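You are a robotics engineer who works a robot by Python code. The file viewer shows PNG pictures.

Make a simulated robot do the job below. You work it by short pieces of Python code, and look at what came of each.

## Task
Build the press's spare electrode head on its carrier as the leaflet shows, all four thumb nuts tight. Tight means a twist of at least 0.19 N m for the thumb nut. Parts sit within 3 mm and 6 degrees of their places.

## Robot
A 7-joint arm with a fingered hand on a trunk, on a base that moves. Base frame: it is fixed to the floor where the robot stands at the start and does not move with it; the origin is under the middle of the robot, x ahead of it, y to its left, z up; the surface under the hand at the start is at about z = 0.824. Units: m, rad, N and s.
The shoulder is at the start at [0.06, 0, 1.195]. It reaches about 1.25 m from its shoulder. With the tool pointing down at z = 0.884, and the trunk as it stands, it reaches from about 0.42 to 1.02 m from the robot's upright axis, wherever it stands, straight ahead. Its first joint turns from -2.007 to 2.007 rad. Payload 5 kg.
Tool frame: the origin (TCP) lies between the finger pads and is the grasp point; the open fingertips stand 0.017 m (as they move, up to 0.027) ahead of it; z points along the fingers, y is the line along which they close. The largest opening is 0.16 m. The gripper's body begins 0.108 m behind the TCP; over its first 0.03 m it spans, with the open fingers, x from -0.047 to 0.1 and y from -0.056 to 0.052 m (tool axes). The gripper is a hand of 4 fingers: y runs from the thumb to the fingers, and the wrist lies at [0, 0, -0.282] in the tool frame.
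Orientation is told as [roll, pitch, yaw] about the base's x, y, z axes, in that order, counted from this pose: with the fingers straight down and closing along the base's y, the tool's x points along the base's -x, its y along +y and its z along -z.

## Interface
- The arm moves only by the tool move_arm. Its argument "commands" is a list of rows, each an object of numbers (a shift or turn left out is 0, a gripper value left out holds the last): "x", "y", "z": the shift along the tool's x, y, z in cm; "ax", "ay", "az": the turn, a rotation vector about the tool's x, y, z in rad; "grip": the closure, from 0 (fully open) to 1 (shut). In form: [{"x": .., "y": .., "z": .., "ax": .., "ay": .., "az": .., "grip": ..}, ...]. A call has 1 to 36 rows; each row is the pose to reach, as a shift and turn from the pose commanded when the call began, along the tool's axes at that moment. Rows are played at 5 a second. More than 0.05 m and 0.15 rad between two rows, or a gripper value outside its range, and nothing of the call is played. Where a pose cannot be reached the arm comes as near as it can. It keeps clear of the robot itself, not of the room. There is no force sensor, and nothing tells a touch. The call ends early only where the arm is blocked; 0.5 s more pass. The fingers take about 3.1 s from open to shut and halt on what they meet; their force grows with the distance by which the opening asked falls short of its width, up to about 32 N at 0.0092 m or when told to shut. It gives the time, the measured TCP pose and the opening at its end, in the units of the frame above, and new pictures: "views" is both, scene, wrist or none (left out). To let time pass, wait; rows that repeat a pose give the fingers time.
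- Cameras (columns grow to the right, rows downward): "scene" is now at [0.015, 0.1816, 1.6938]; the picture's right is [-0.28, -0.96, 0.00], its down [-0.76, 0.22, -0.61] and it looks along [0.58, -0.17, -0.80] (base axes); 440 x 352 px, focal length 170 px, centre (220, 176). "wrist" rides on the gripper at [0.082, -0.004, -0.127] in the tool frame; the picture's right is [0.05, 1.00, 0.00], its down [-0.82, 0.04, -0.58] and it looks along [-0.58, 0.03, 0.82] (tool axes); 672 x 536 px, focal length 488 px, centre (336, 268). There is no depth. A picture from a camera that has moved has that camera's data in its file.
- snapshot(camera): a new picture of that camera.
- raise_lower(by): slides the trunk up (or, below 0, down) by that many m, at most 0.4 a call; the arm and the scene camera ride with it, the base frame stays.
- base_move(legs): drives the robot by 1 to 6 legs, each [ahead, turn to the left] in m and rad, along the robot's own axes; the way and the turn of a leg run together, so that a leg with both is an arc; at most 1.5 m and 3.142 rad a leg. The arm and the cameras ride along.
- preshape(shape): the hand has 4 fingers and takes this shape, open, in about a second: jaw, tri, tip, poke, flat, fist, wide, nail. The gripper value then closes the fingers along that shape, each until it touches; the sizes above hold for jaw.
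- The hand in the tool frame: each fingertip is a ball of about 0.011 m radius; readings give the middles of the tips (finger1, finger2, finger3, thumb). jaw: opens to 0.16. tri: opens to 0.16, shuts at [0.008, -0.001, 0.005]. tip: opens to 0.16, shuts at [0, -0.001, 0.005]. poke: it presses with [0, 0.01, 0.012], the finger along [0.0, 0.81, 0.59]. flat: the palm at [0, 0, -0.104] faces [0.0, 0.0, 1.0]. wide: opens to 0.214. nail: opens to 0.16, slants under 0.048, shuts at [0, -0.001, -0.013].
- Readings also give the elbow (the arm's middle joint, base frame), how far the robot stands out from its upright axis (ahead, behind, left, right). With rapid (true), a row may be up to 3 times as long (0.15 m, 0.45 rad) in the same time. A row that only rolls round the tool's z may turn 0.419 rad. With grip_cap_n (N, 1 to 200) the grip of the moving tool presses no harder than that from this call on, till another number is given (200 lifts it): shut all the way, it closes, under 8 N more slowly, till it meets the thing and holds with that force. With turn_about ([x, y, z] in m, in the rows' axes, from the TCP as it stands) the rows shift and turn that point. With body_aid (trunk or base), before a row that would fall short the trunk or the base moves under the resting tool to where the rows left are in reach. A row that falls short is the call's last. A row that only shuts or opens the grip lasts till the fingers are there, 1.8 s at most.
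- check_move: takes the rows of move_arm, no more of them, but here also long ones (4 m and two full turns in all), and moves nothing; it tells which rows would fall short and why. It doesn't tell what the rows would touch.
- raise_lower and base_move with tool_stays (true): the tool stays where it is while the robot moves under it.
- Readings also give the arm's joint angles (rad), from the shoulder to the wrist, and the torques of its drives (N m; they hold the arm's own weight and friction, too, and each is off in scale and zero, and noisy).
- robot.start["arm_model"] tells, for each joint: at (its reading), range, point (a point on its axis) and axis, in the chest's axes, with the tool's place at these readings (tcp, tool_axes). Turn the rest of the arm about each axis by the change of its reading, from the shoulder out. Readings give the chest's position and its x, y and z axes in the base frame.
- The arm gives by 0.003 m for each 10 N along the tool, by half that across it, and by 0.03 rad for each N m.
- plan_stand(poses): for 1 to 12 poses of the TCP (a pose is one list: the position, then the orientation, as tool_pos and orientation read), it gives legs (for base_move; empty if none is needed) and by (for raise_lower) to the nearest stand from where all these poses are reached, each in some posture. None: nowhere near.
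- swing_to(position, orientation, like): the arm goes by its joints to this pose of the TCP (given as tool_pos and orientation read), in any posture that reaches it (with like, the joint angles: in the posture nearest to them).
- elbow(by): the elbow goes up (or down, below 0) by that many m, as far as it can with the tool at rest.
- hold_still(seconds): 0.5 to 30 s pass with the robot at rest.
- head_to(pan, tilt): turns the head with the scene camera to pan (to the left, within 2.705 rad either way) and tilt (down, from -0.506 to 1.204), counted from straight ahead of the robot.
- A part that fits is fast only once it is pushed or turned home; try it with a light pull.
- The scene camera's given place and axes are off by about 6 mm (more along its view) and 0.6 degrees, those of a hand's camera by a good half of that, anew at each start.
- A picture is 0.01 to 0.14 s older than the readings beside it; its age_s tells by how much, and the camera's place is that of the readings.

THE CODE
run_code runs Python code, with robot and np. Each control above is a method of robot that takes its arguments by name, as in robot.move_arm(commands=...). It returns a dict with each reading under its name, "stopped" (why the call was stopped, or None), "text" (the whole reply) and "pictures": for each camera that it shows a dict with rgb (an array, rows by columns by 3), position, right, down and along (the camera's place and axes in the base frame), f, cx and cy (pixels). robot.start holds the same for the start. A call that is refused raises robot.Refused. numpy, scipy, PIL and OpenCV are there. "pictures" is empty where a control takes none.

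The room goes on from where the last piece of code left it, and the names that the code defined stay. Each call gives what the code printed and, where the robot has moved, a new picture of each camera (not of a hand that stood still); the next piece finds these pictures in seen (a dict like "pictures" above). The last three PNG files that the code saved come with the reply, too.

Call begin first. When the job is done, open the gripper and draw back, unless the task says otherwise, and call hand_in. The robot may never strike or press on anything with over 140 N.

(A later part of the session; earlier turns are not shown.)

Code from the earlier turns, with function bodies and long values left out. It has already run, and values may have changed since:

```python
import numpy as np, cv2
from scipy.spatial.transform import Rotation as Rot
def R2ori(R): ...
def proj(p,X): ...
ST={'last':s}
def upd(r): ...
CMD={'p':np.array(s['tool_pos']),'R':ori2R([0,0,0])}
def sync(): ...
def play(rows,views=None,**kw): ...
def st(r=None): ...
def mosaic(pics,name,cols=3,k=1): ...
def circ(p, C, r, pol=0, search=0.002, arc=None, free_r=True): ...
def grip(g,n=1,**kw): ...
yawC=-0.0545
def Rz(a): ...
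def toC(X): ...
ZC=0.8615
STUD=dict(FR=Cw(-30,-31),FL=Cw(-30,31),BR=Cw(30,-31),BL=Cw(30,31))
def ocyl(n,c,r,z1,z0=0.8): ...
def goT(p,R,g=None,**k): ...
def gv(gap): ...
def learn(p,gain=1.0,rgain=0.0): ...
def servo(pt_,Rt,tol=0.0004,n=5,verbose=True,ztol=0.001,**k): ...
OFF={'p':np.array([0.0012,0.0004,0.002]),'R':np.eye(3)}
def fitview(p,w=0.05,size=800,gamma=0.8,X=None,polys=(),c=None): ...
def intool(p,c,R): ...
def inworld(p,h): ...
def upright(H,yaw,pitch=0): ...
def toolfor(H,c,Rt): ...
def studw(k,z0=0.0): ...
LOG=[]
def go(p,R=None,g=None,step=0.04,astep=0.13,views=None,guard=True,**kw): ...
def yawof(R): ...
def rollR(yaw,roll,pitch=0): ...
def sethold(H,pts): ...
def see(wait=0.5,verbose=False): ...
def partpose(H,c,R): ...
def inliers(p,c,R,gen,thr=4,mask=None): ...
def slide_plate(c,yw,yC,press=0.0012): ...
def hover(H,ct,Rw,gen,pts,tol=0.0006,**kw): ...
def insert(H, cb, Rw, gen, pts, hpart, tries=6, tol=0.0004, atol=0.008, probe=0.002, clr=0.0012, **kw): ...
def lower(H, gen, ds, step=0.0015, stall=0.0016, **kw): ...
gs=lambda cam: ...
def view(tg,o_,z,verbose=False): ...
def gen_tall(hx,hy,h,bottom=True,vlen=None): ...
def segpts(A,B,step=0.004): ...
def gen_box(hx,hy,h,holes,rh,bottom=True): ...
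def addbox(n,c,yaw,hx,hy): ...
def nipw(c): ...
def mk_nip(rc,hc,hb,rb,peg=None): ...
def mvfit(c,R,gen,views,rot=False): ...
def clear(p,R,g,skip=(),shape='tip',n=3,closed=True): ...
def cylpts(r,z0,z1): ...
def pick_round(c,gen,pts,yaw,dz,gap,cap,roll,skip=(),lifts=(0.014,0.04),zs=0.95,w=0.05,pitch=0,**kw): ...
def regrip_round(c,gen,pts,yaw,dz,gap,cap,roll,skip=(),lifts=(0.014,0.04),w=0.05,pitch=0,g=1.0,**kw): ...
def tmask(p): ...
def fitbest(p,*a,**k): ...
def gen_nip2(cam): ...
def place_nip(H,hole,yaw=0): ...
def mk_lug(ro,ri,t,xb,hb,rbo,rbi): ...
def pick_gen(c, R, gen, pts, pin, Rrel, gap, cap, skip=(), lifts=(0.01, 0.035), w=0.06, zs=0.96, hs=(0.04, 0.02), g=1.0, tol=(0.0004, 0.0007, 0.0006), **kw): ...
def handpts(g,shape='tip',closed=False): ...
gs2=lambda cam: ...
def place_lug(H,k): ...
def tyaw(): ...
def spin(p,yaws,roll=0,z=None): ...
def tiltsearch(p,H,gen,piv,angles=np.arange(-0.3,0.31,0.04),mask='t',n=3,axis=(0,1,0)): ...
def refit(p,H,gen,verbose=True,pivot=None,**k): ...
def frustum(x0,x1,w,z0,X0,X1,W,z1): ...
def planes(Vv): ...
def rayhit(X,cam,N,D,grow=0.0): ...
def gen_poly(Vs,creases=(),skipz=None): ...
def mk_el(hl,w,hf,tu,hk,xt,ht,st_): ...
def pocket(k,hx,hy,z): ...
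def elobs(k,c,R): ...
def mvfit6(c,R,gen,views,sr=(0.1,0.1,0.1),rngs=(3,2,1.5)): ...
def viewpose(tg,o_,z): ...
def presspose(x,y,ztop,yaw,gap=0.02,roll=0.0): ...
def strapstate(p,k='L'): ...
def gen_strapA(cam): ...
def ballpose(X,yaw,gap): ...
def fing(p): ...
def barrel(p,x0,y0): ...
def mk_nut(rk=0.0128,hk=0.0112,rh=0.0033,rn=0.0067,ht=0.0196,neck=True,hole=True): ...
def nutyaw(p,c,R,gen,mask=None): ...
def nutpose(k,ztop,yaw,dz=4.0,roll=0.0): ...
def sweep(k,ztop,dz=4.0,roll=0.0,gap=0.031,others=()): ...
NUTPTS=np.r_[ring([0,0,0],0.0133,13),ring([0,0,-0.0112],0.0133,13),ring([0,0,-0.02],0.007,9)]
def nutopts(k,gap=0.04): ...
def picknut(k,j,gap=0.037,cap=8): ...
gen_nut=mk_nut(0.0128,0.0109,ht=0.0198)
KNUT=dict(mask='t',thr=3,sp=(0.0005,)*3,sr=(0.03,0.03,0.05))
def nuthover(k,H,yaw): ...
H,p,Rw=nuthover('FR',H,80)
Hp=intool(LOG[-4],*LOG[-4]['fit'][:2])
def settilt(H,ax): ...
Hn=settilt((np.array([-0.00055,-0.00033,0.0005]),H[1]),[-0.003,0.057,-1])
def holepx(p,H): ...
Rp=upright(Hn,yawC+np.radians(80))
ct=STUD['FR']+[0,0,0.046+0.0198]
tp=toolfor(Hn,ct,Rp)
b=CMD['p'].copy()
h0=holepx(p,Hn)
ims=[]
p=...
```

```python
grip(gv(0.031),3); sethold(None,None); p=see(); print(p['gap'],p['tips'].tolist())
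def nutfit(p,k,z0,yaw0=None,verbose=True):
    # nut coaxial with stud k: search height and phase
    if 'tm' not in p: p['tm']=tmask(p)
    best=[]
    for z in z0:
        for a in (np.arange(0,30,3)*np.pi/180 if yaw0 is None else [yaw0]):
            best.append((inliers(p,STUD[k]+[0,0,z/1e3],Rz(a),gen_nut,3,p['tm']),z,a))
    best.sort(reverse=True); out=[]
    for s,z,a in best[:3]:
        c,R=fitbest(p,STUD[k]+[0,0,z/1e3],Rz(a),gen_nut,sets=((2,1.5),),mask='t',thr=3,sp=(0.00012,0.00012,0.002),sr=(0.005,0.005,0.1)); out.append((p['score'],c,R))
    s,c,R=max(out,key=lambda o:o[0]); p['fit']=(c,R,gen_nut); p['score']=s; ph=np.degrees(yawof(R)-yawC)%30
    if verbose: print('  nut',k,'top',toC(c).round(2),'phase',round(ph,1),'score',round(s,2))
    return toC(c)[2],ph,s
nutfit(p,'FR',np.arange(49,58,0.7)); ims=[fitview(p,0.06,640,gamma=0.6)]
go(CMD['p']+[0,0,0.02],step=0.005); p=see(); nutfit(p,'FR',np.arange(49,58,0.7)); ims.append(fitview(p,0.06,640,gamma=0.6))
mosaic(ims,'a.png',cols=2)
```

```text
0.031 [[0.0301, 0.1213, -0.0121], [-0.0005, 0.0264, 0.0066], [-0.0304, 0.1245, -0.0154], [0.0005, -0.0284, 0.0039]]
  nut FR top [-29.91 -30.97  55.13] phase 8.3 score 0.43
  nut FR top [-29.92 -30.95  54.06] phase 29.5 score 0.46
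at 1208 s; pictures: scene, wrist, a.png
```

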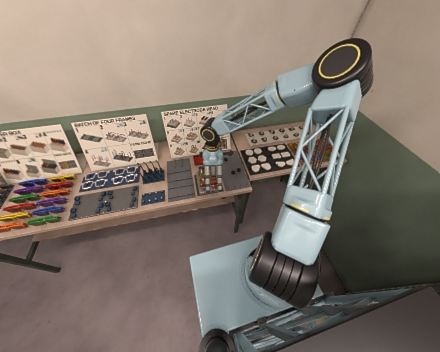

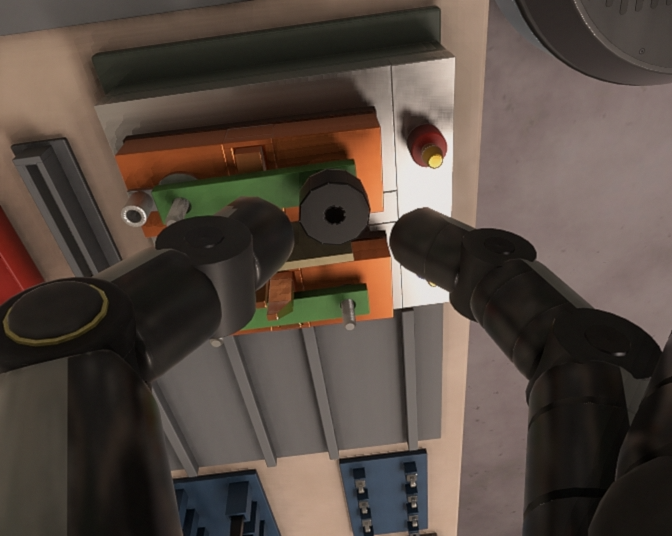

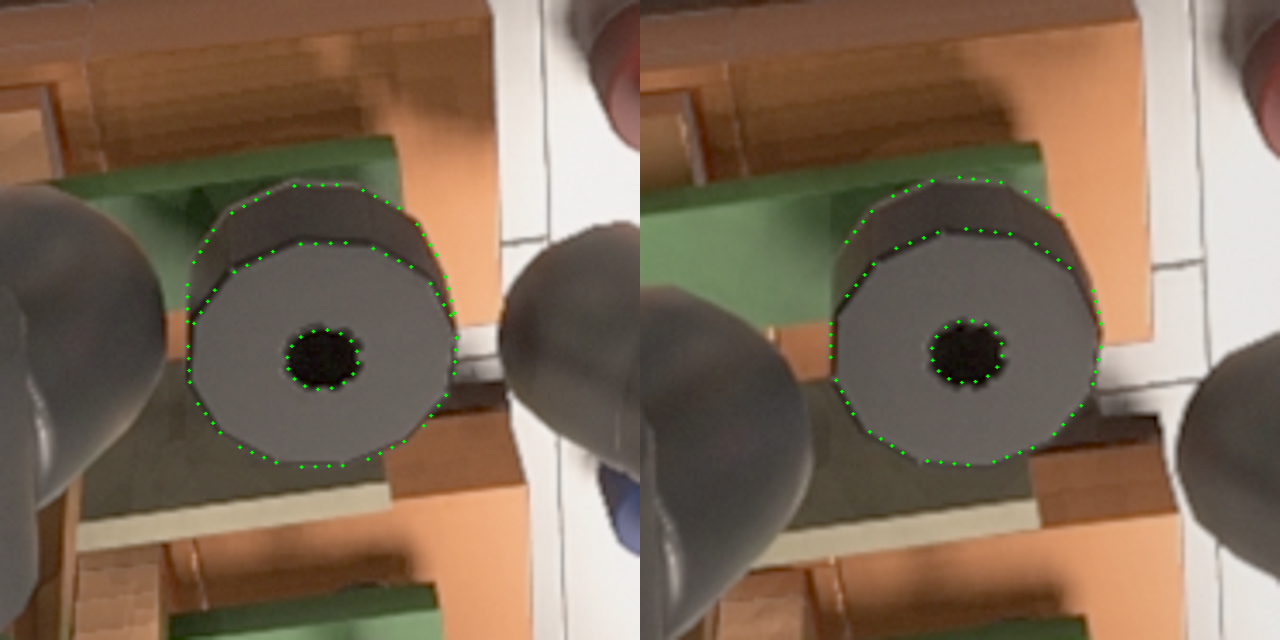

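```python
def tq(n=8):
    T=[upd(robot.hold_still(seconds=0.5))['joint torques'] for i in range(n)]; T=np.array(T); return T[:,6]
def rollto(yaw,g=None,step=0.4,extra=0,**kw):
    # pure turn about the tool's z (which stands vertical)
    y0=ST['yaw']; n=max(1,int(np.ceil(abs(yaw-y0)/step-1e-9))); R0_=CMD['R'].copy(); p0=CMD['p'].copy()
    rows=[(p0,R0_@Rz(-(yaw-y0)*(i+1)/n),g) for i in range(n)]; rows+=[rows[-1]]*extra; ST['yaw']=yaw
    return play(rows,**kw)
t,R_=nutpose('FR',54.5,np.radians(75),dz=3.5)
goT(t+[0,0,0.02],R_,step=0.01); ST['yaw']=np.radians(75); p=see(); learn(p,1,1); st()
print('rest',tq(8).round(2))
rollto(np.radians(20)); st(); print('after cw',tq(8).round(2))
rollto(np.radians(75)); st(); print('after ccw',tq(8).round(2))
print(robot.start['arm_model'])
```

```text
t 1209.3 pos [0.6013, 0.0482, 0.9367] ori [0.002, -0.003, 1.256] gap 0.031 q [0.728, 0.843, 1.044, 2.124, -1.051, 0.833, -1.84] cmd [0.6014 0.0492 0.9353]
rest [-0.22 -0.25 -0.22 -0.2  -0.23 -0.25 -0.25 -0.2 ]
t 1214.6 pos [0.6015, 0.0482, 0.9367] ori [0.001, -0.004, 0.292] gap 0.031 q [0.611, 0.723, 0.867, 2.128, -0.89, 0.705, -0.997] cmd [0.6014 0.0492 0.9353]
after cw [-0.25 -0.24 -0.22 -0.26 -0.22 -0.21 -0.23 -0.2 ]
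t 1219.7 pos [0.6016, 0.0487, 0.9352] ori [0.001, -0.002, 1.261] gap 0.031 q [0.728, 0.845, 1.044, 2.124, -1.051, 0.834, -1.843] cmd [0.6014 0.0492 0.9353]
after ccw [-0.24 -0.22 -0.22 -0.25 -0.25 -0.23 -0.21 -0.26]
{'at': [0.65956, 0.33528, 0.3447, 1.81689, -0.13055, 1.01159, -1.83417], 'range': [[-1.95477, 1.95477], [-0.31416, 2.70526], [-2.56563, 2.56563], [0.03491, 2.56563], [-2.86234, 2.86234], [-2.00713, 2.00713], [-3.00197, 3.00197]], 'point': [[0.0599, 0.0, -0.0999], [0.0599, 0.0, 0.0001], [0.0988, -0.0302, 0.1415], [0.229, -0.1126, 0.4581], [0.3701, -0.1564, 0.4162], [0.6267, -0.2254, 0.2501], [0.6267, -0.2254, 0.1801]], 'axis': [[0.0001, 0.0, -1.0], [0.6128, 0.7903, 0.0], [0.2599, -0.2016, 0.9444], [0.3246, 0.9393, 0.1112], [0.8187, -0.2202, -0.5303], [0.2601, 0.9656, 0.0007], [0.0004, 0.0007, -1.0]], 'slides': [False, False, False, False, False, False, False], 'tcp': [0.6268, -0.2252, -0.0317], 'tool_axes': [[-1.0, -0.0002, -0.0004], [-0.0002, 1.0, 0.0007], [0.0004, 0.0007, -1.0]]}
at 1224 s; pictures: scene, wrist
```

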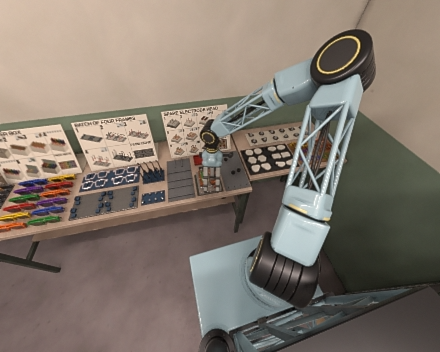

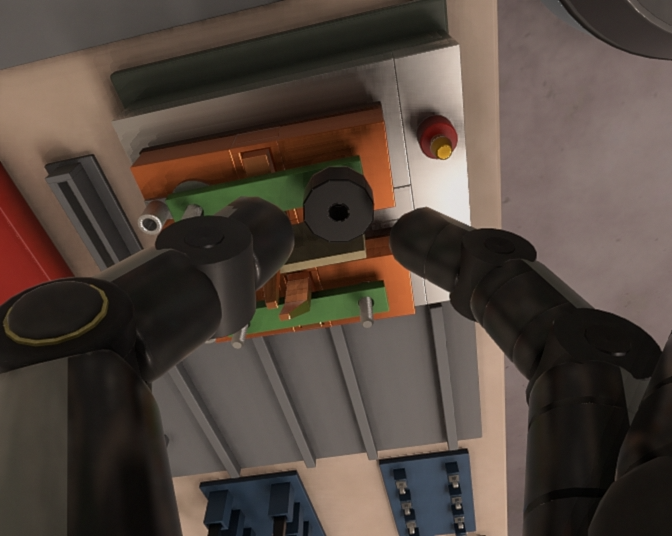

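```python
T0=-0.23
def nutfit(p,k,z0,yaw0=None,verbose=False):
    if 'tm' not in p: p['tm']=tmask(p)
    best=[]
    for z in z0:
        for a in (np.arange(0,30,3)*np.pi/180 if yaw0 is None else [yaw0]):
            best.append((inliers(p,STUD[k]+[0,0,z/1e3],Rz(a),gen_nut,3,p['tm']),z,a))
    best.sort(reverse=True); out=[]
    for s,z,a in best[:3]:
        c,R=fitbest(p,STUD[k]+[0,0,z/1e3],Rz(a),gen_nut,sets=((3,2,1.5),),mask='t',thr=3,sp=(0.0003,0.0003,0.002),sr=(0.02,0.02,0.1)); out.append((p['score'],c,R))
    s,c,R=max(out,key=lambda o:o[0]); p['fit']=(c,R,gen_nut); p['score']=s; ph=np.degrees(yawof(R)-yawC)%30
    if verbose: print('  nut',k,'top',toC(c).round(2),'axis',R[:2,2].round(3),'phase',round(ph,1),'score',round(s,2))
    return toC(c),ph,s
def toolC(p): return toC(p['pt']),np.degrees(np.arctan2(-p['Rt'][0,1],p['Rt'][1,1])-yawC)
def rep(p,k,z,tag):
    c,ph,s=nutfit(p,k,np.arange(z-1.5,z+1.6,0.75)); tc,ty=toolC(p)
    print('%-6s nut %s ph %4.1f rel %4.1f sc %.2f | tool %s yaw %5.1f gap %.1f T %.2f'%(tag,c.round(1),ph,(ph-ty)%30,s,tc.round(1),ty,p['gap']*1000,p['rd']['joint torques'][6]-T0)); return c[2]
def setpinch(k,z,yaw,dz=3.5,gap=0.030):
    t,R_=nutpose(k,z,np.radians(yaw),dz=dz); cl=clear(t,R_,gap,skip=('stud'+k,'nut'+k),n=1,closed=False)[0]; assert cl[0]>0,cl
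    ST['yaw']=np.radians(yaw); return servo(t,R_,tol=0.0005,ztol=0.0008,step=0.005,n=4,verbose=False)
z=54.5; p=setpinch('FR',z,75); ims=[]
for i in range(3):
    if i: p=see()
    rep(p,'FR',z,'open'); 
    grip(gv(0.010),2,grip_cap_n=6); p=see(); rep(p,'FR',z,'shut'); ims.append(fitview(p,0.06,480,gamma=0.6))
    rollto(np.radians(15),step=0.27); p=see(); rep(p,'FR',z,'turned'); ims.append(fitview(p,0.06,480,gamma=0.6))
    grip(gv(0.030),2); rollto(np.radians(75))
p=see(); rep(p,'FR',z,'open')
mosaic(ims,'a.png',cols=3)
```

```text
open   nut [-29.7 -31.   55. ] ph  3.0 rel 18.1 sc 0.56 | tool [-29.6 -31.5  55.2] yaw  75.0 gap 31.0 T 0.02
shut   nut [-29.7 -31.   55.1] ph  2.9 rel 17.8 sc 0.73 | tool [-30.  -31.5  55.2] yaw  75.0 gap 20.0 T 0.02
turned nut [-29.5 -30.8  54.1] ph  2.0 rel 16.8 sc 0.82 | tool [-30.6 -31.8  55.1] yaw  15.2 gap 19.4 T -0.04
open   nut [-29.7 -31.   54.6] ph  1.4 rel 16.1 sc 0.60 | tool [-30.1 -31.3  55.4] yaw  75.3 gap 29.8 T 0.05
shut   nut [-29.8 -31.1  55. ] ph  1.8 rel 16.7 sc 0.65 | tool [-29.7 -31.6  54.9] yaw  75.2 gap 20.8 T -0.07
turned nut [-29.6 -30.8  54.1] ph  5.7 rel 20.4 sc 0.79 | tool [-30.5 -31.4  54.8] yaw  15.3 gap 21.0 T -0.03
open   nut [-29.8 -31.   54.7] ph  4.3 rel 19.0 sc 0.58 | tool [-30.7 -30.7  55.6] yaw  75.3 gap 28.8 T 0.03
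shut   nut [-29.9 -31.   54.5] ph  5.5 rel 20.3 sc 0.69 | tool [-30.  -31.1  55.5] yaw  75.2 gap 20.9 T -0.03
turned nut [-29.8 -30.8  53.7] ph 16.9 rel  1.9 sc 0.90 | tool [-31.1 -31.4  54.8] yaw  15.0 gap 20.3 T -0.01
open   nut [-29.8 -30.6  53.8] ph 16.3 rel  1.0 sc 0.55 | tool [-29.6 -31.2  55.6] yaw  75.2 gap 31.2 T 0.08
at 1250 s; pictures: scene, wrist, a.png
```

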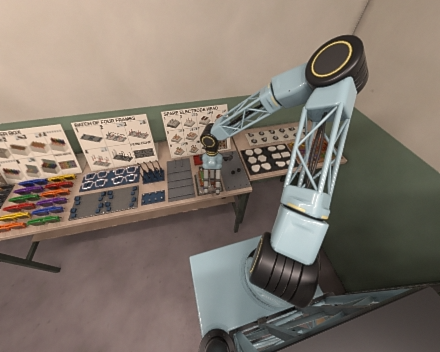

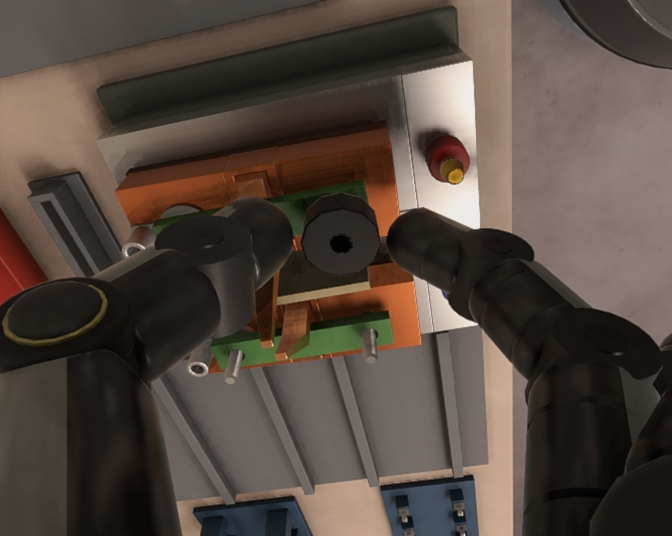

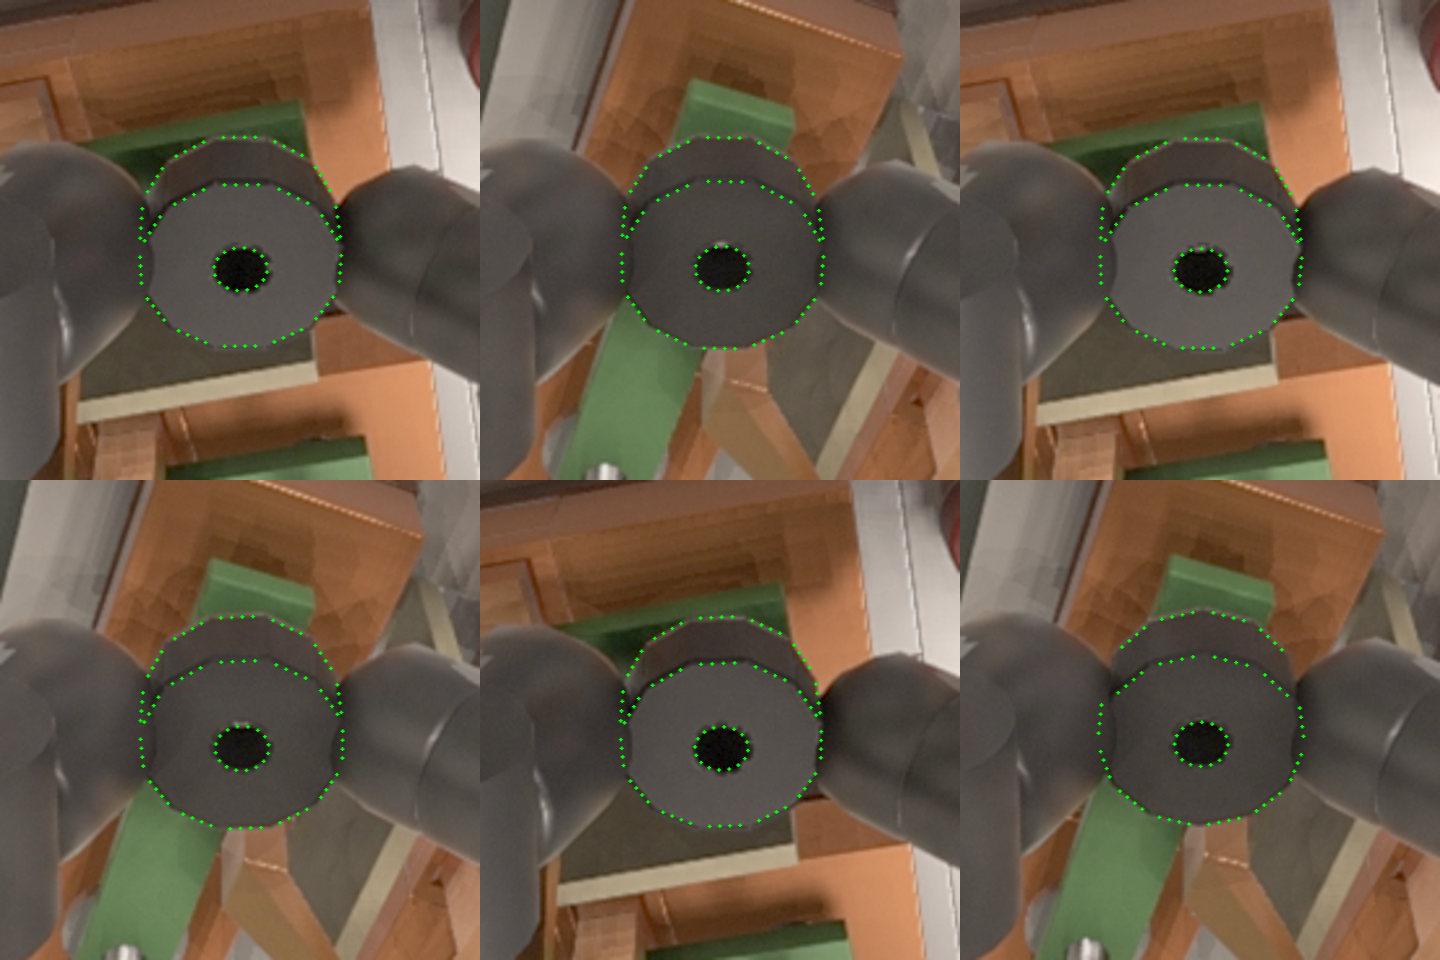

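```python
ims=[]
for i in range(6):
    grip(gv(0.010),2,grip_cap_n=10); p=see(); rep(p,'FR',z,'shut')
    rollto(np.radians(25),step=0.3); p=see(); z=rep(p,'FR',z,'turned'); T=tq(3)-T0; print('     T',T.round(2)); ims.append(fitview(p,0.06,480,gamma=0.6))
    grip(gv(0.030),2); rollto(np.radians(75))
    if abs(T.mean())>0.1: break
p=see(); rep(p,'FR',z,'open')
mosaic(ims,'a.png',cols=3)
```

```text
shut   nut [-29.8 -30.8  54.2] ph 15.9 rel  0.7 sc 0.58 | tool [-29.8 -31.1  55.2] yaw  75.2 gap 23.9 T 0.01
turned nut [-29.9 -30.9  54.1] ph  0.7 rel  5.8 sc 0.89 | tool [-30.8 -31.6  55.3] yaw  24.9 gap 23.5 T -0.05
     T [-0.02 -0.01 -0.02]
shut   nut [-29.8 -30.9  54.2] ph  0.4 rel 15.3 sc 0.61 | tool [-30.4 -31.9  54.7] yaw  75.1 gap 22.5 T -0.01
turned nut [-29.9 -30.9  53.9] ph 13.7 rel 18.5 sc 0.87 | tool [-31.6 -32.1  55.4] yaw  25.2 gap 21.4 T -0.03
     T [0. 0. 0.]
shut   nut [-29.9 -31.   54.3] ph 15.1 rel 30.0 sc 0.61 | tool [-30.2 -31.1  55.6] yaw  75.1 gap 19.6 T -0.03
turned nut [-30.1 -30.9  54. ] ph 26.3 rel  1.3 sc 0.85 | tool [-31.  -31.4  56. ] yaw  25.0 gap 19.3 T -0.03
     T [-0.01 -0.01 -0.01]
shut   nut [-29.9 -31.   54.3] ph 27.0 rel 12.0 sc 0.64 | tool [-30.3 -31.1  54.7] yaw  74.9 gap 23.7 T 0.03
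turned nut [-30.  -30.9  53.8] ph  6.1 rel 10.9 sc 0.85 | tool [-30.9 -31.2  55.2] yaw  25.2 gap 23.8 T -0.04
     T [ 0.02  0.   -0.04]
shut   nut [-29.9 -30.9  53.8] ph  3.4 rel 18.3 sc 0.67 | tool [-30.3 -31.   55.4] yaw  75.1 gap 21.0 T 0.01
turned nut [-29.8 -30.9  53.5] ph 13.6 rel 18.5 sc 0.88 | tool [-30.6 -31.4  55.6] yaw  25.0 gap 20.5 T -0.04
     T [0.05 0.04 0.05]
shut   nut [-29.8 -31.1  53.9] ph 13.6 rel 28.3 sc 0.62 | tool [-30.  -31.3  55.4] yaw  75.3 gap 18.5 T 0.01
turned nut [-29.7 -30.9  53.3] ph 22.3 rel 27.1 sc 0.84 | tool [-30.4 -31.8  55.5] yaw  25.1 gap 18.5 T 0.00
     T [0.01 0.02 0.  ]
open   nut [-29.9 -30.8  53.3] ph 22.9 rel  7.7 sc 0.59 | tool [-30.1 -31.6  54.7] yaw  75.2 gap 29.7 T 0.06
at 1297 s; pictures: scene, wrist, a.png
```

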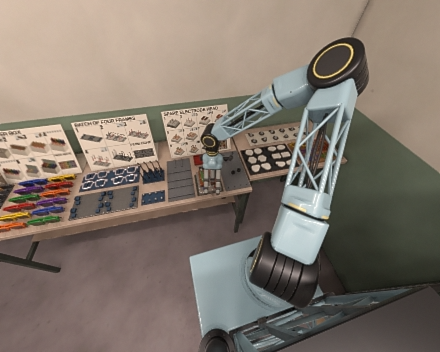

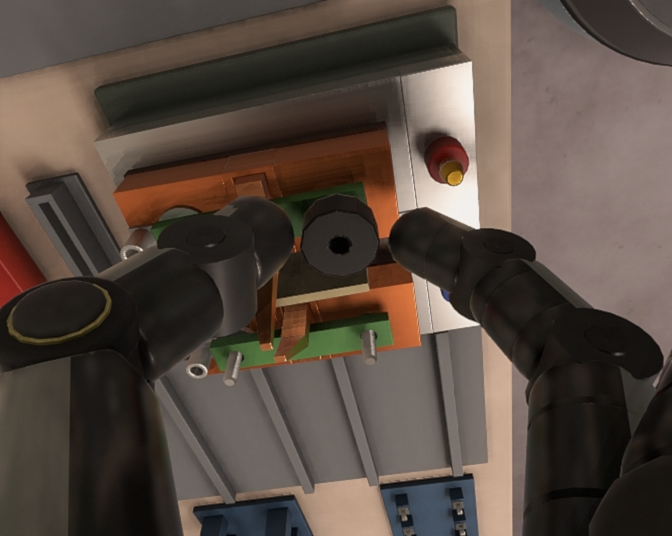

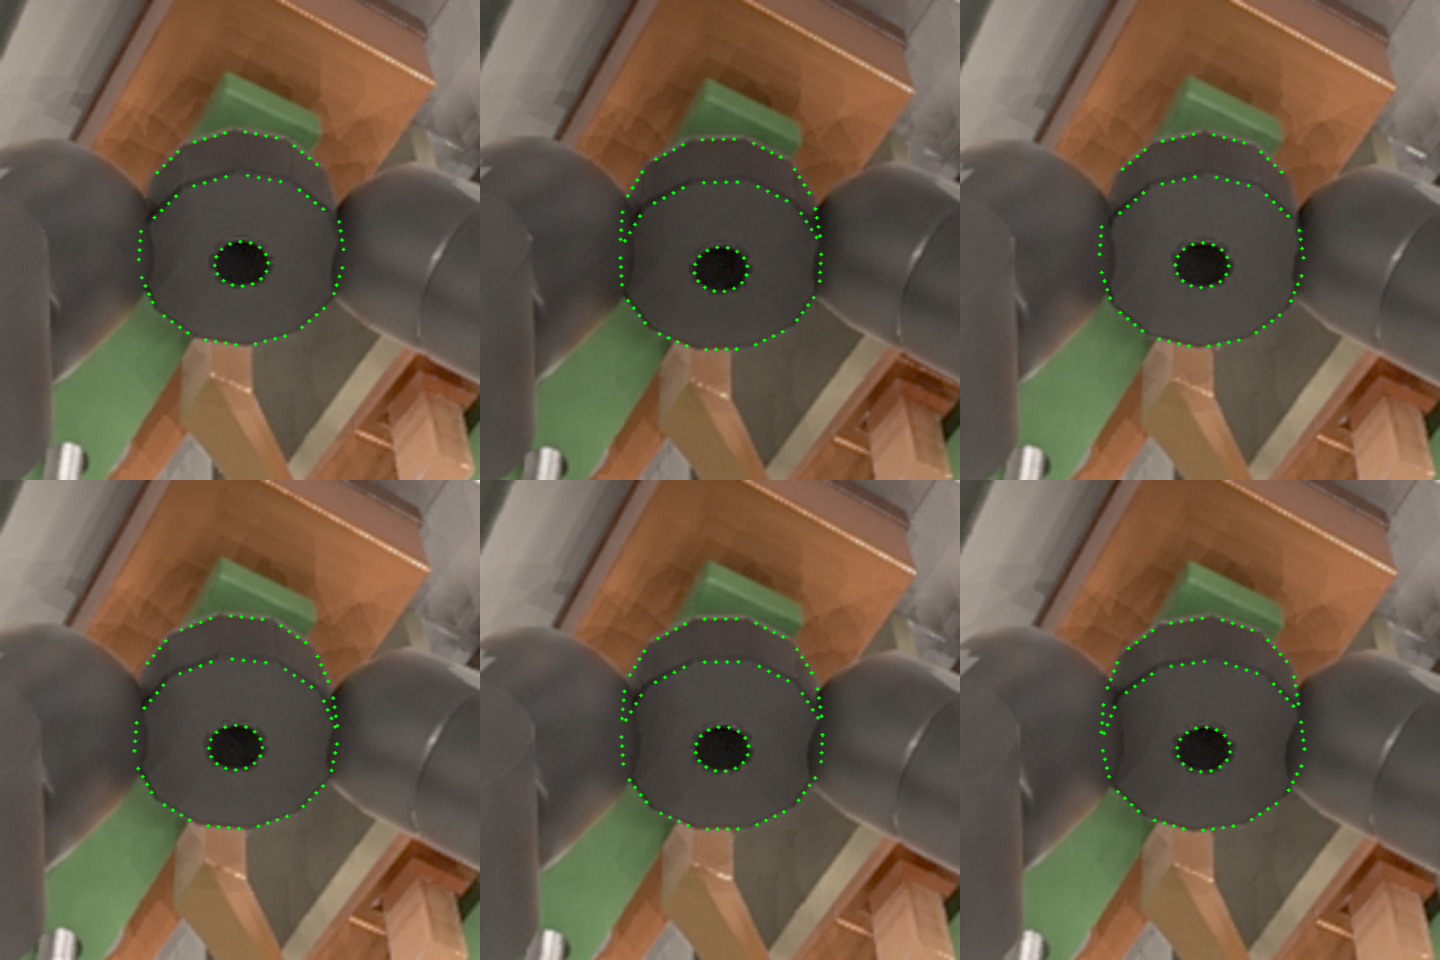

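```python
def rundown(k,z,ya,yb,n,cap=10,dz=4.3,Tstop=0.08,zmin=50.7):
    hist=[]
    for i in range(n):
        p=ST['pic']; tc=toC(p['pt']); want=toC(nutpose(k,max(z,zmin),0,dz=dz)[0])
        if i==0 or abs(tc[2]-want[2])>0.9 or np.hypot(*(tc-want)[:2])>0.9: p=setpinch(k,max(z,zmin),ya,dz=dz)
        grip(gv(0.010),2,grip_cap_n=cap); p=see(); c0,ph0,s0=nutfit(p,k,np.arange(z-1.5,z+1.6,0.75)); r0=(ph0-toolC(p)[1])%30; Ta=p['rd']['joint torques'][6]-T0
        rollto(np.radians(yb),step=0.3); p=see(); c,ph,s=nutfit(p,k,np.arange(z-1.5,z+1.6,0.75)); tc,ty=toolC(p); slip=((ph-ty)%30-r0+15)%30-15
        T=np.mean([p['rd']['joint torques'][6]]+list(tq(2)))-T0
        if abs(T)>Tstop*0.7: T=np.mean(list(tq(4))+[T+T0]*3)-T0
        if s>0.5 and s0>0.4: z=0.5*(z-(ya-yb)/360)+0.25*(c[2]+c0[2])
        else: z-=(ya-yb)/360
        print('%2d nut z %.1f/%.1f est %.1f ph %4.1f->%4.1f slip %5.1f sc %.2f/%.2f | tool %s gap %.1f T %.2f -> %.2f'%(i,c0[2],c[2],z,ph0,ph,slip,s0,s,tc.round(1),p['gap']*1000,Ta,T)); hist.append(p)
        grip(gv(0.030),2); rollto(np.radians(ya)); see()
        if abs(T)>Tstop: break
    return z,hist
z,hist=rundown('FR',53.3,78,28,10)
mosaic([fitview(q,0.07,600,gamma=0.6) for q in (hist[0],hist[len(hist)//2],hist[-1])],'a.png',cols=3)
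```

```text
0 nut z 53.8/53.2 est 53.3 ph 23.0-> 5.0 slip   1.5 sc 0.62/0.84 | tool [-30.9 -32.   53.9] gap 19.7 T -0.03 -> 0.01
 1 nut z 53.4/52.9 est 53.2 ph  4.6->16.1 slip   1.5 sc 0.56/0.88 | tool [-29.9 -31.2  54. ] gap 21.2 T 0.00 -> 0.00
 2 nut z 53.4/53.0 est 53.1 ph 16.9->30.0 slip   2.6 sc 0.55/0.86 | tool [-30.4 -32.   53.3] gap 19.7 T -0.02 -> -0.01
 3 nut z 53.3/52.8 est 53.0 ph  1.0->13.6 slip   2.4 sc 0.60/0.83 | tool [-30.4 -31.7  53.8] gap 18.4 T -0.06 -> -0.02
 4 nut z 52.9/52.6 est 52.8 ph 15.0->26.6 slip   1.3 sc 0.59/0.84 | tool [-30.5 -31.2  53.6] gap 18.9 T -0.09 -> 0.02
 5 nut z 52.9/52.4 est 52.7 ph 28.6->10.7 slip   2.2 sc 0.62/0.83 | tool [-30.4 -31.   53.8] gap 20.4 T -0.03 -> 0.00
 6 nut z 53.0/52.4 est 52.6 ph 12.6->25.5 slip   2.7 sc 0.63/0.85 | tool [-30.8 -31.4  53.6] gap 20.7 T -0.03 -> -0.02
 7 nut z 52.5/52.3 est 52.4 ph 28.0->10.6 slip   2.5 sc 0.60/0.84 | tool [-30.7 -31.5  54.1] gap 20.3 T -0.04 -> 0.00
 8 nut z 52.4/52.2 est 52.3 ph 10.3->26.2 slip   5.8 sc 0.58/0.85 | tool [-30.9 -31.6  53.3] gap 20.7 T -0.02 -> -0.01
 9 nut z 52.5/51.9 est 52.2 ph 28.7->11.6 slip   2.7 sc 0.63/0.86 | tool [-30.3 -31.4  53.1] gap 20.2 T -0.04 -> -0.02
at 1391 s; pictures: scene, wrist, a.png
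```

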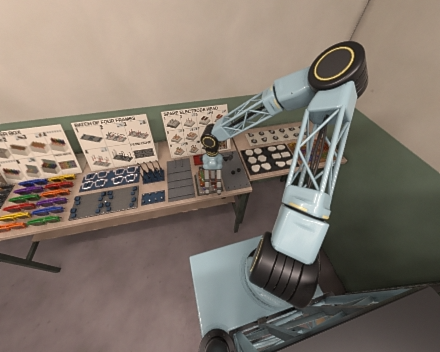

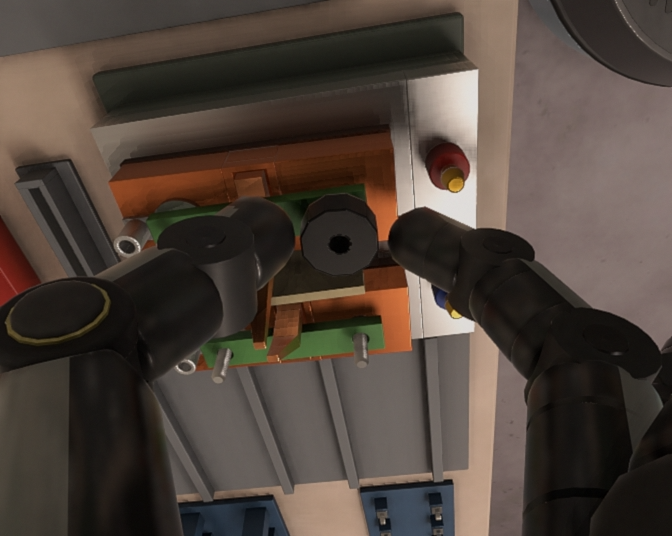

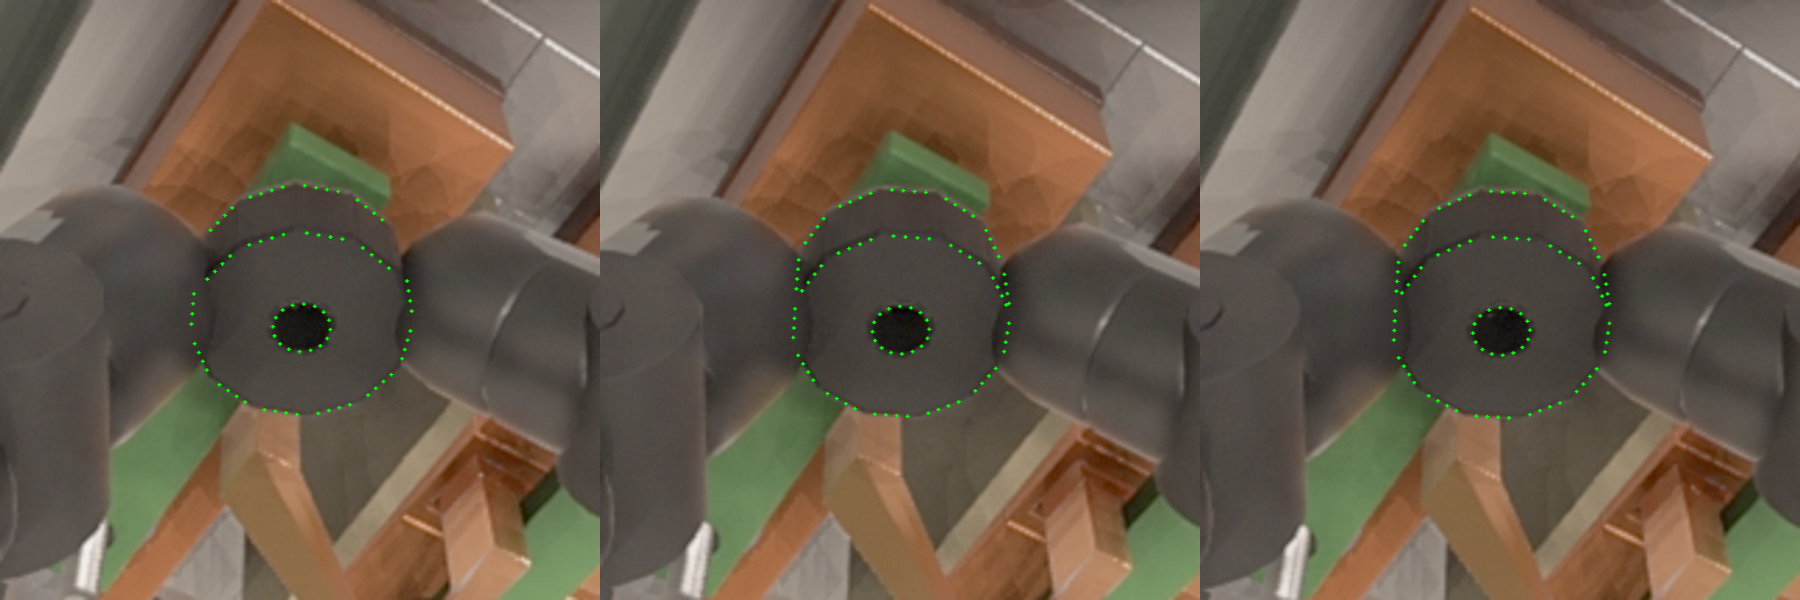

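```python
z,hist=rundown('FR',z,78,28,14)
mosaic([fitview(q,0.07,600,gamma=0.6) for q in (hist[0],hist[len(hist)//2],hist[-1])],'a.png',cols=3)
```

```text
0 nut z 52.2/52.0 est 52.1 ph 12.3->24.7 slip   2.7 sc 0.56/0.88 | tool [-31.1 -31.1  52.7] gap 20.9 T -0.07 -> 0.00
 1 nut z 52.1/51.7 est 51.9 ph 26.9->10.5 slip   3.2 sc 0.56/0.86 | tool [-30.8 -31.3  52.9] gap 19.8 T -0.03 -> -0.01
 2 nut z 51.8/51.9 est 51.8 ph 12.3-> 0.5 slip   8.3 sc 0.58/0.84 | tool [-30.7 -31.4  53.1] gap 19.2 T -0.01 -> 0.01
 3 nut z 51.6/51.6 est 51.6 ph  1.0->12.8 slip   1.7 sc 0.57/0.84 | tool [-30.4 -31.3  52.4] gap 20.1 T -0.01 -> -0.01
 4 nut z 51.7/51.3 est 51.5 ph 14.1->27.3 slip   3.1 sc 0.60/0.85 | tool [-30.1 -31.3  51.9] gap 19.4 T -0.06 -> -0.00
 5 nut z 51.4/51.4 est 51.4 ph 29.8->13.6 slip   3.9 sc 0.61/0.82 | tool [-30.9 -31.7  51.8] gap 20.1 T -0.04 -> -0.00
 6 nut z 51.5/51.3 est 51.3 ph 12.2->26.2 slip   4.2 sc 0.58/0.89 | tool [-30.8 -31.1  52.4] gap 20.8 T 0.01 -> -0.01
 7 nut z 50.9/50.9 est 51.0 ph 28.3->12.4 slip   4.5 sc 0.56/0.83 | tool [-30.4 -30.9  52. ] gap 20.8 T -0.06 -> -0.00
 8 nut z 51.2/51.0 est 51.0 ph 13.3->28.7 slip   5.0 sc 0.57/0.85 | tool [-30.1 -31.3  51.9] gap 20.1 T -0.05 -> 0.03
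 9 nut z 50.7/50.8 est 50.8 ph 28.5->21.4 slip  12.8 sc 0.52/0.86 | tool [-30.9 -31.6  51.9] gap 20.3 T -0.02 -> 0.10
at 1481 s; pictures: scene, wrist, a.png
```

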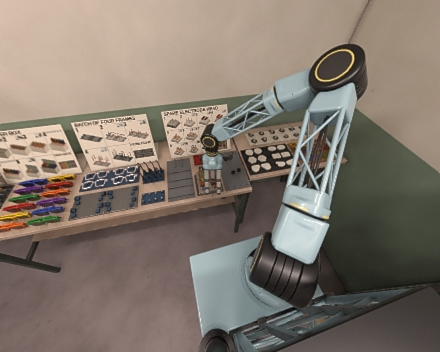

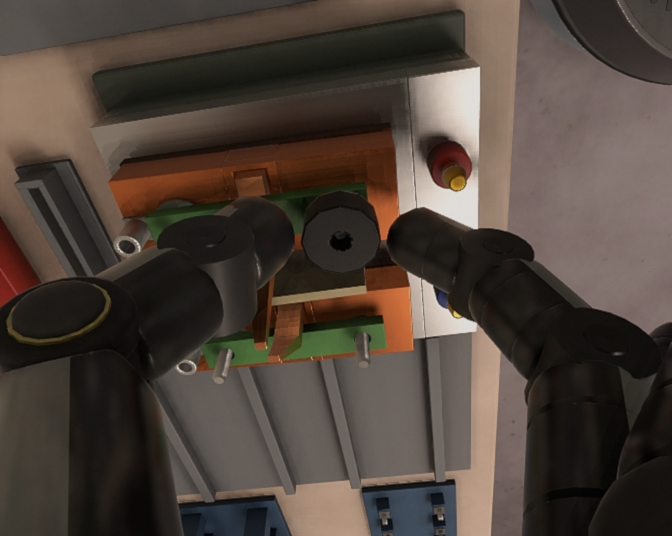

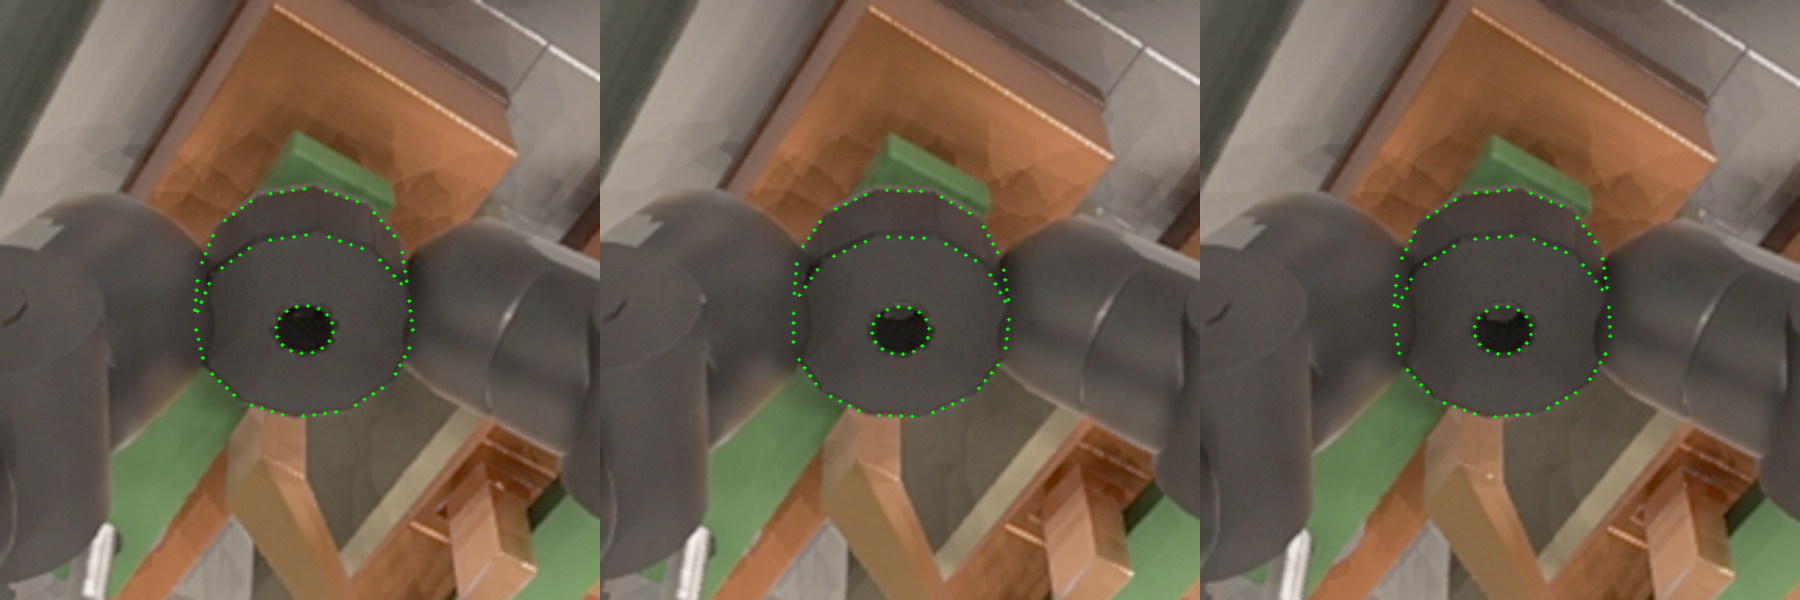

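```python
go(CMD['p']+[0,0,0.025],step=0.006); go(np.r_[CMD['p'][:2],0.975],step=0.02)
ocyl('nutFR',STUD['FR'],0.013,ZC+0.051)
def ranges(k,ztop,dz=4.0,gap=0.029,m=0.5):
    ok=[]
    for d in range(-235,101,5):
        t,R=nutpose(k,ztop,np.radians(d),dz); a=clear(t,R,gap,skip=('stud'+k,'nut'+k),n=1,closed=False)[0]; b=clear(t,R,0.021,skip=('stud'+k,'nut'+k),n=1,closed=True)[0]; ok.append((d,min(a,b)[0]))
    return ' '.join('%d:%.1f'%o for o in ok if o[1]>m-1.5)
for k in ('BR','FL','BL'):
    for zt in (54.5,51): print(k,zt,ranges(k,zt))
for k in ('n2','n3','n4'): print(k,[o for o in nutopts(k,0.037) if o[2][0]>1])
```

```text
BR 54.5 -235:5.1 -230:5.9 -225:6.9 -220:6.9 -215:5.3 -210:3.7 -205:2.4 -200:1.4 -195:0.8 -190:0.6 -185:0.5 -180:0.5 -175:0.5 -170:0.6 -165:0.6 -160:0.4 -90:-0.8 -85:1.2 -80:2.0 -75:2.2 -70:2.5 -65:3.0 -60:3.6 -55:4.3 -50:5.1 -45:6.1 -40:7.0 -35:5.9 -30:4.4 -25:3.1 -20:2.2 -15:1.5 -10:1.3 -5:1.2 0:1.2 5:1.2 10:1.3 15:1.5 20:1.8 90:0.8 95:2.3 100:2.4
BR 51 -235:2.3 -230:3.3 -225:4.4 -220:4.8 -215:2.9 -210:1.1 -205:-0.5 -70:-0.8 -65:-0.2 -60:0.6 -55:1.5 -50:2.5 -45:3.6 -40:4.7 -35:3.8 -30:2.0 -25:0.5 -20:-0.8
FL 54.5 -235:8.4 -230:9.0 -225:9.4 -220:7.9 -215:6.3 -210:4.7 -205:3.4 -200:2.3 -195:1.6 -190:1.3 -185:1.2 -180:1.2 -175:1.2 -170:1.3 -165:1.5 -160:1.8 -90:0.3 -85:2.4 -80:4.3 -75:6.0 -70:7.5 -65:7.6 -60:7.7 -55:8.1 -50:8.4 -45:8.9 -40:7.2 -35:5.7 -30:4.1 -25:2.7 -20:1.6 -15:0.9 -10:0.6 -5:0.5 0:0.5 5:0.5 10:0.6 15:0.6 20:0.7 95:0.8 100:2.8
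FL 51 -235:5.1 -230:5.8 -225:6.3 -220:6.0 -215:4.2 -210:2.4 -205:0.8 -200:-0.6 -90:-0.8 -85:1.1 -80:2.8 -75:4.0 -70:4.0 -65:4.1 -60:4.3 -55:4.7 -50:5.2 -45:5.7 -40:5.1 -35:3.3 -30:1.5 -25:-0.2 95:0.0 100:1.8
BL 54.5 -190:1.3 -185:1.2 -180:1.2 -175:1.2 -170:1.3 -165:1.5 -160:2.2 -155:3.1 -150:4.4 -145:5.9 -140:6.4 -135:5.5 -130:4.7 -125:3.9 -120:3.3 -115:2.8 -110:2.4 -105:2.2 -100:2.1 -95:1.2 -20:0.1 -15:0.6 -10:0.6 -5:0.5 0:0.5 5:0.5 10:0.6 15:0.8 20:1.4 25:2.4 30:3.7 35:5.3 40:6.9 45:6.3 50:5.5 55:4.7 60:4.0 65:3.4 70:3.0 75:2.7 80:2.5 85:2.3 90:0.5
BL 51 -160:-0.8 -155:0.5 -150:2.0 -145:3.8 -140:4.0 -135:2.9 -130:1.9 -125:1.0 -120:0.2 -115:-0.5 25:-0.5 30:1.1 35:2.9 40:4.8 45:3.7 50:2.7 55:1.8 60:1.0 65:0.3 70:-0.3 75:-0.7 80:-0.9
n2 [(-110, -5, (2.7, 'n4', 'f1c')), (-80, -4, (4.8, 'n4', 'f3c')), (-50, -3, (6.8, 'cbase', 'f1c')), (70, 1, (3.8, 'pegsl1', 'f3c'))]
n3 [(72, 1, (5.1, 'pegsl4', 'f1c'))]
n4 []
at 1483 s; pictures: scene, wrist
```

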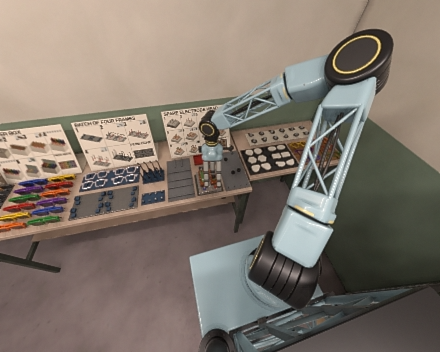

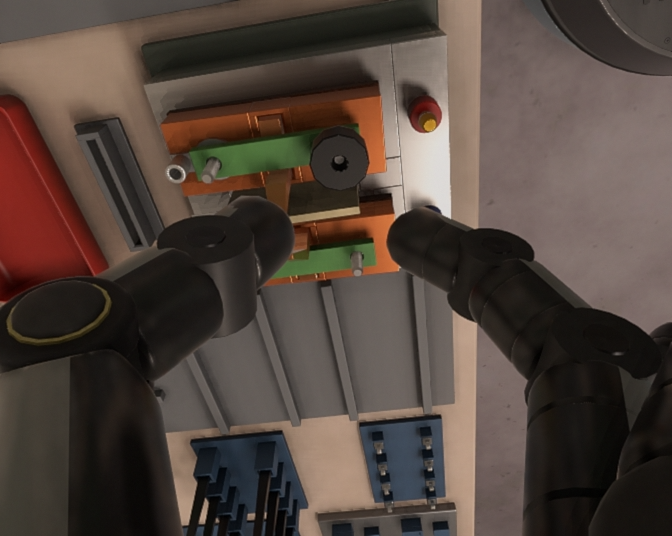

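```python
H,gp,Rg,ims=picknut('n2',-4); st()
assert 0.018<ST['last']['finger_gap']<0.024
Hk=intool(LOG[-2],*LOG[-2]['fit'][:2]); print(Hk[0]*1000,Hk[1][:,2])
def nutover(k,Hn,yaw):
    go(np.r_[CMD['p'][:2],0.98],step=0.02)
    Rp=upright(Hn,yawC+np.radians(yaw)); ct=STUD[k]+[0,0,0.046+0.0198]; tp=toolfor(Hn,ct,Rp)
    cl=clear(tp-[0,0,0.0115],Rp,0.03,skip=('stud'+k,),n=2); print(cl); assert cl[0][0]>1.5
    y0=R2ori(CMD['R'])[2]; q7=ST['last']['joint angles'][6]
    if y0-(-1.15-q7)>np.pi: y0-=2*np.pi
    y=yawC+np.radians(yaw)
    if abs(y-y0)>2.5: go(np.r_[(CMD['p'][:2]+tp[:2])/2,0.98],rollR((y+y0)/2,-0.06),step=0.025,astep=0.12)
    goT(np.r_[tp[:2],0.98],Rp,step=0.025,astep=0.12); goT(tp+[0,0,0.025],Rp,step=0.02); goT(tp+[0,0,0.007],Rp,step=0.006); p=see(); learn(p,1,1)
    h,c,R=refit(p,Hn,gen_nut,**KNUT); print(h[0]*1000,h[1][:,2])
    return p,tp,Rp
Hn=settilt(H,0.5*(H[1][:,2]+Hk[1][:,2])); sethold(Hn,NUTPTS)
p,tp,Rp=nutover('BR',Hn,-40)
mosaic(ims+[fitview(p,0.07,600,polys=studw('BR',0.031),gamma=0.6)],'a.png',cols=3)
```

```text
[(2.5, 'table', 'thumb'), (5.0, 'n4', 'f3c'), (25.0, 'n3', 'finger'), (37.2, 'tray', 'f1')]
  pre [ 0.06  0.36 -0.36] 0.65
0.0206 [[0.03, 0.1024, 0.0016], [0.0001, 0.0193, 0.0059], [-0.03, 0.1003, 0.0023], [-0.0003, -0.0217, 0.0042]]
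  score 0.84 C [  27.02 -166.3   -14.9 ] axis [-0.003  0.017] yaw 0.524
  score 0.76 C [  27.17 -166.2    -6.53] axis [-0.01   0.019] yaw 0.53
[ 0.32908601  1.3315471  -0.03313062] [ 0.01970994  0.05333535 -0.99838212] 0.0206
  score 0.72 C [  26.82 -166.19   15.43] axis [-0.009  0.005] yaw 0.533
[0.32046736 1.32073655 0.06079383] [ 0.00564997  0.05131326 -0.99866662] 0.0206
t 1499.2 pos [0.6504, -0.0897, 0.8761] ori [0.058, -0.003, -1.402] gap 0.0206 q [0.52, 0.733, 0.445, 2.025, -0.648, 0.461, 0.23] cmd [ 0.6501 -0.0905  0.8744]
[ 0.32908601  1.3315471  -0.03313062] [ 0.01970994  0.05333535 -0.99838212]
[(7.9, 'bar', 'finger'), (8.7, 'lugRb', 'finger')]
  score 0.83 C [ 29.81 -32.51  71.89] axis [-0.002  0.01 ] yaw 1.173
[ 0.42492827  1.37824523 -0.11580798] [ 0.017651    0.06152267 -0.9979496 ]
at 1505 s; pictures: scene, wrist, a.png
```

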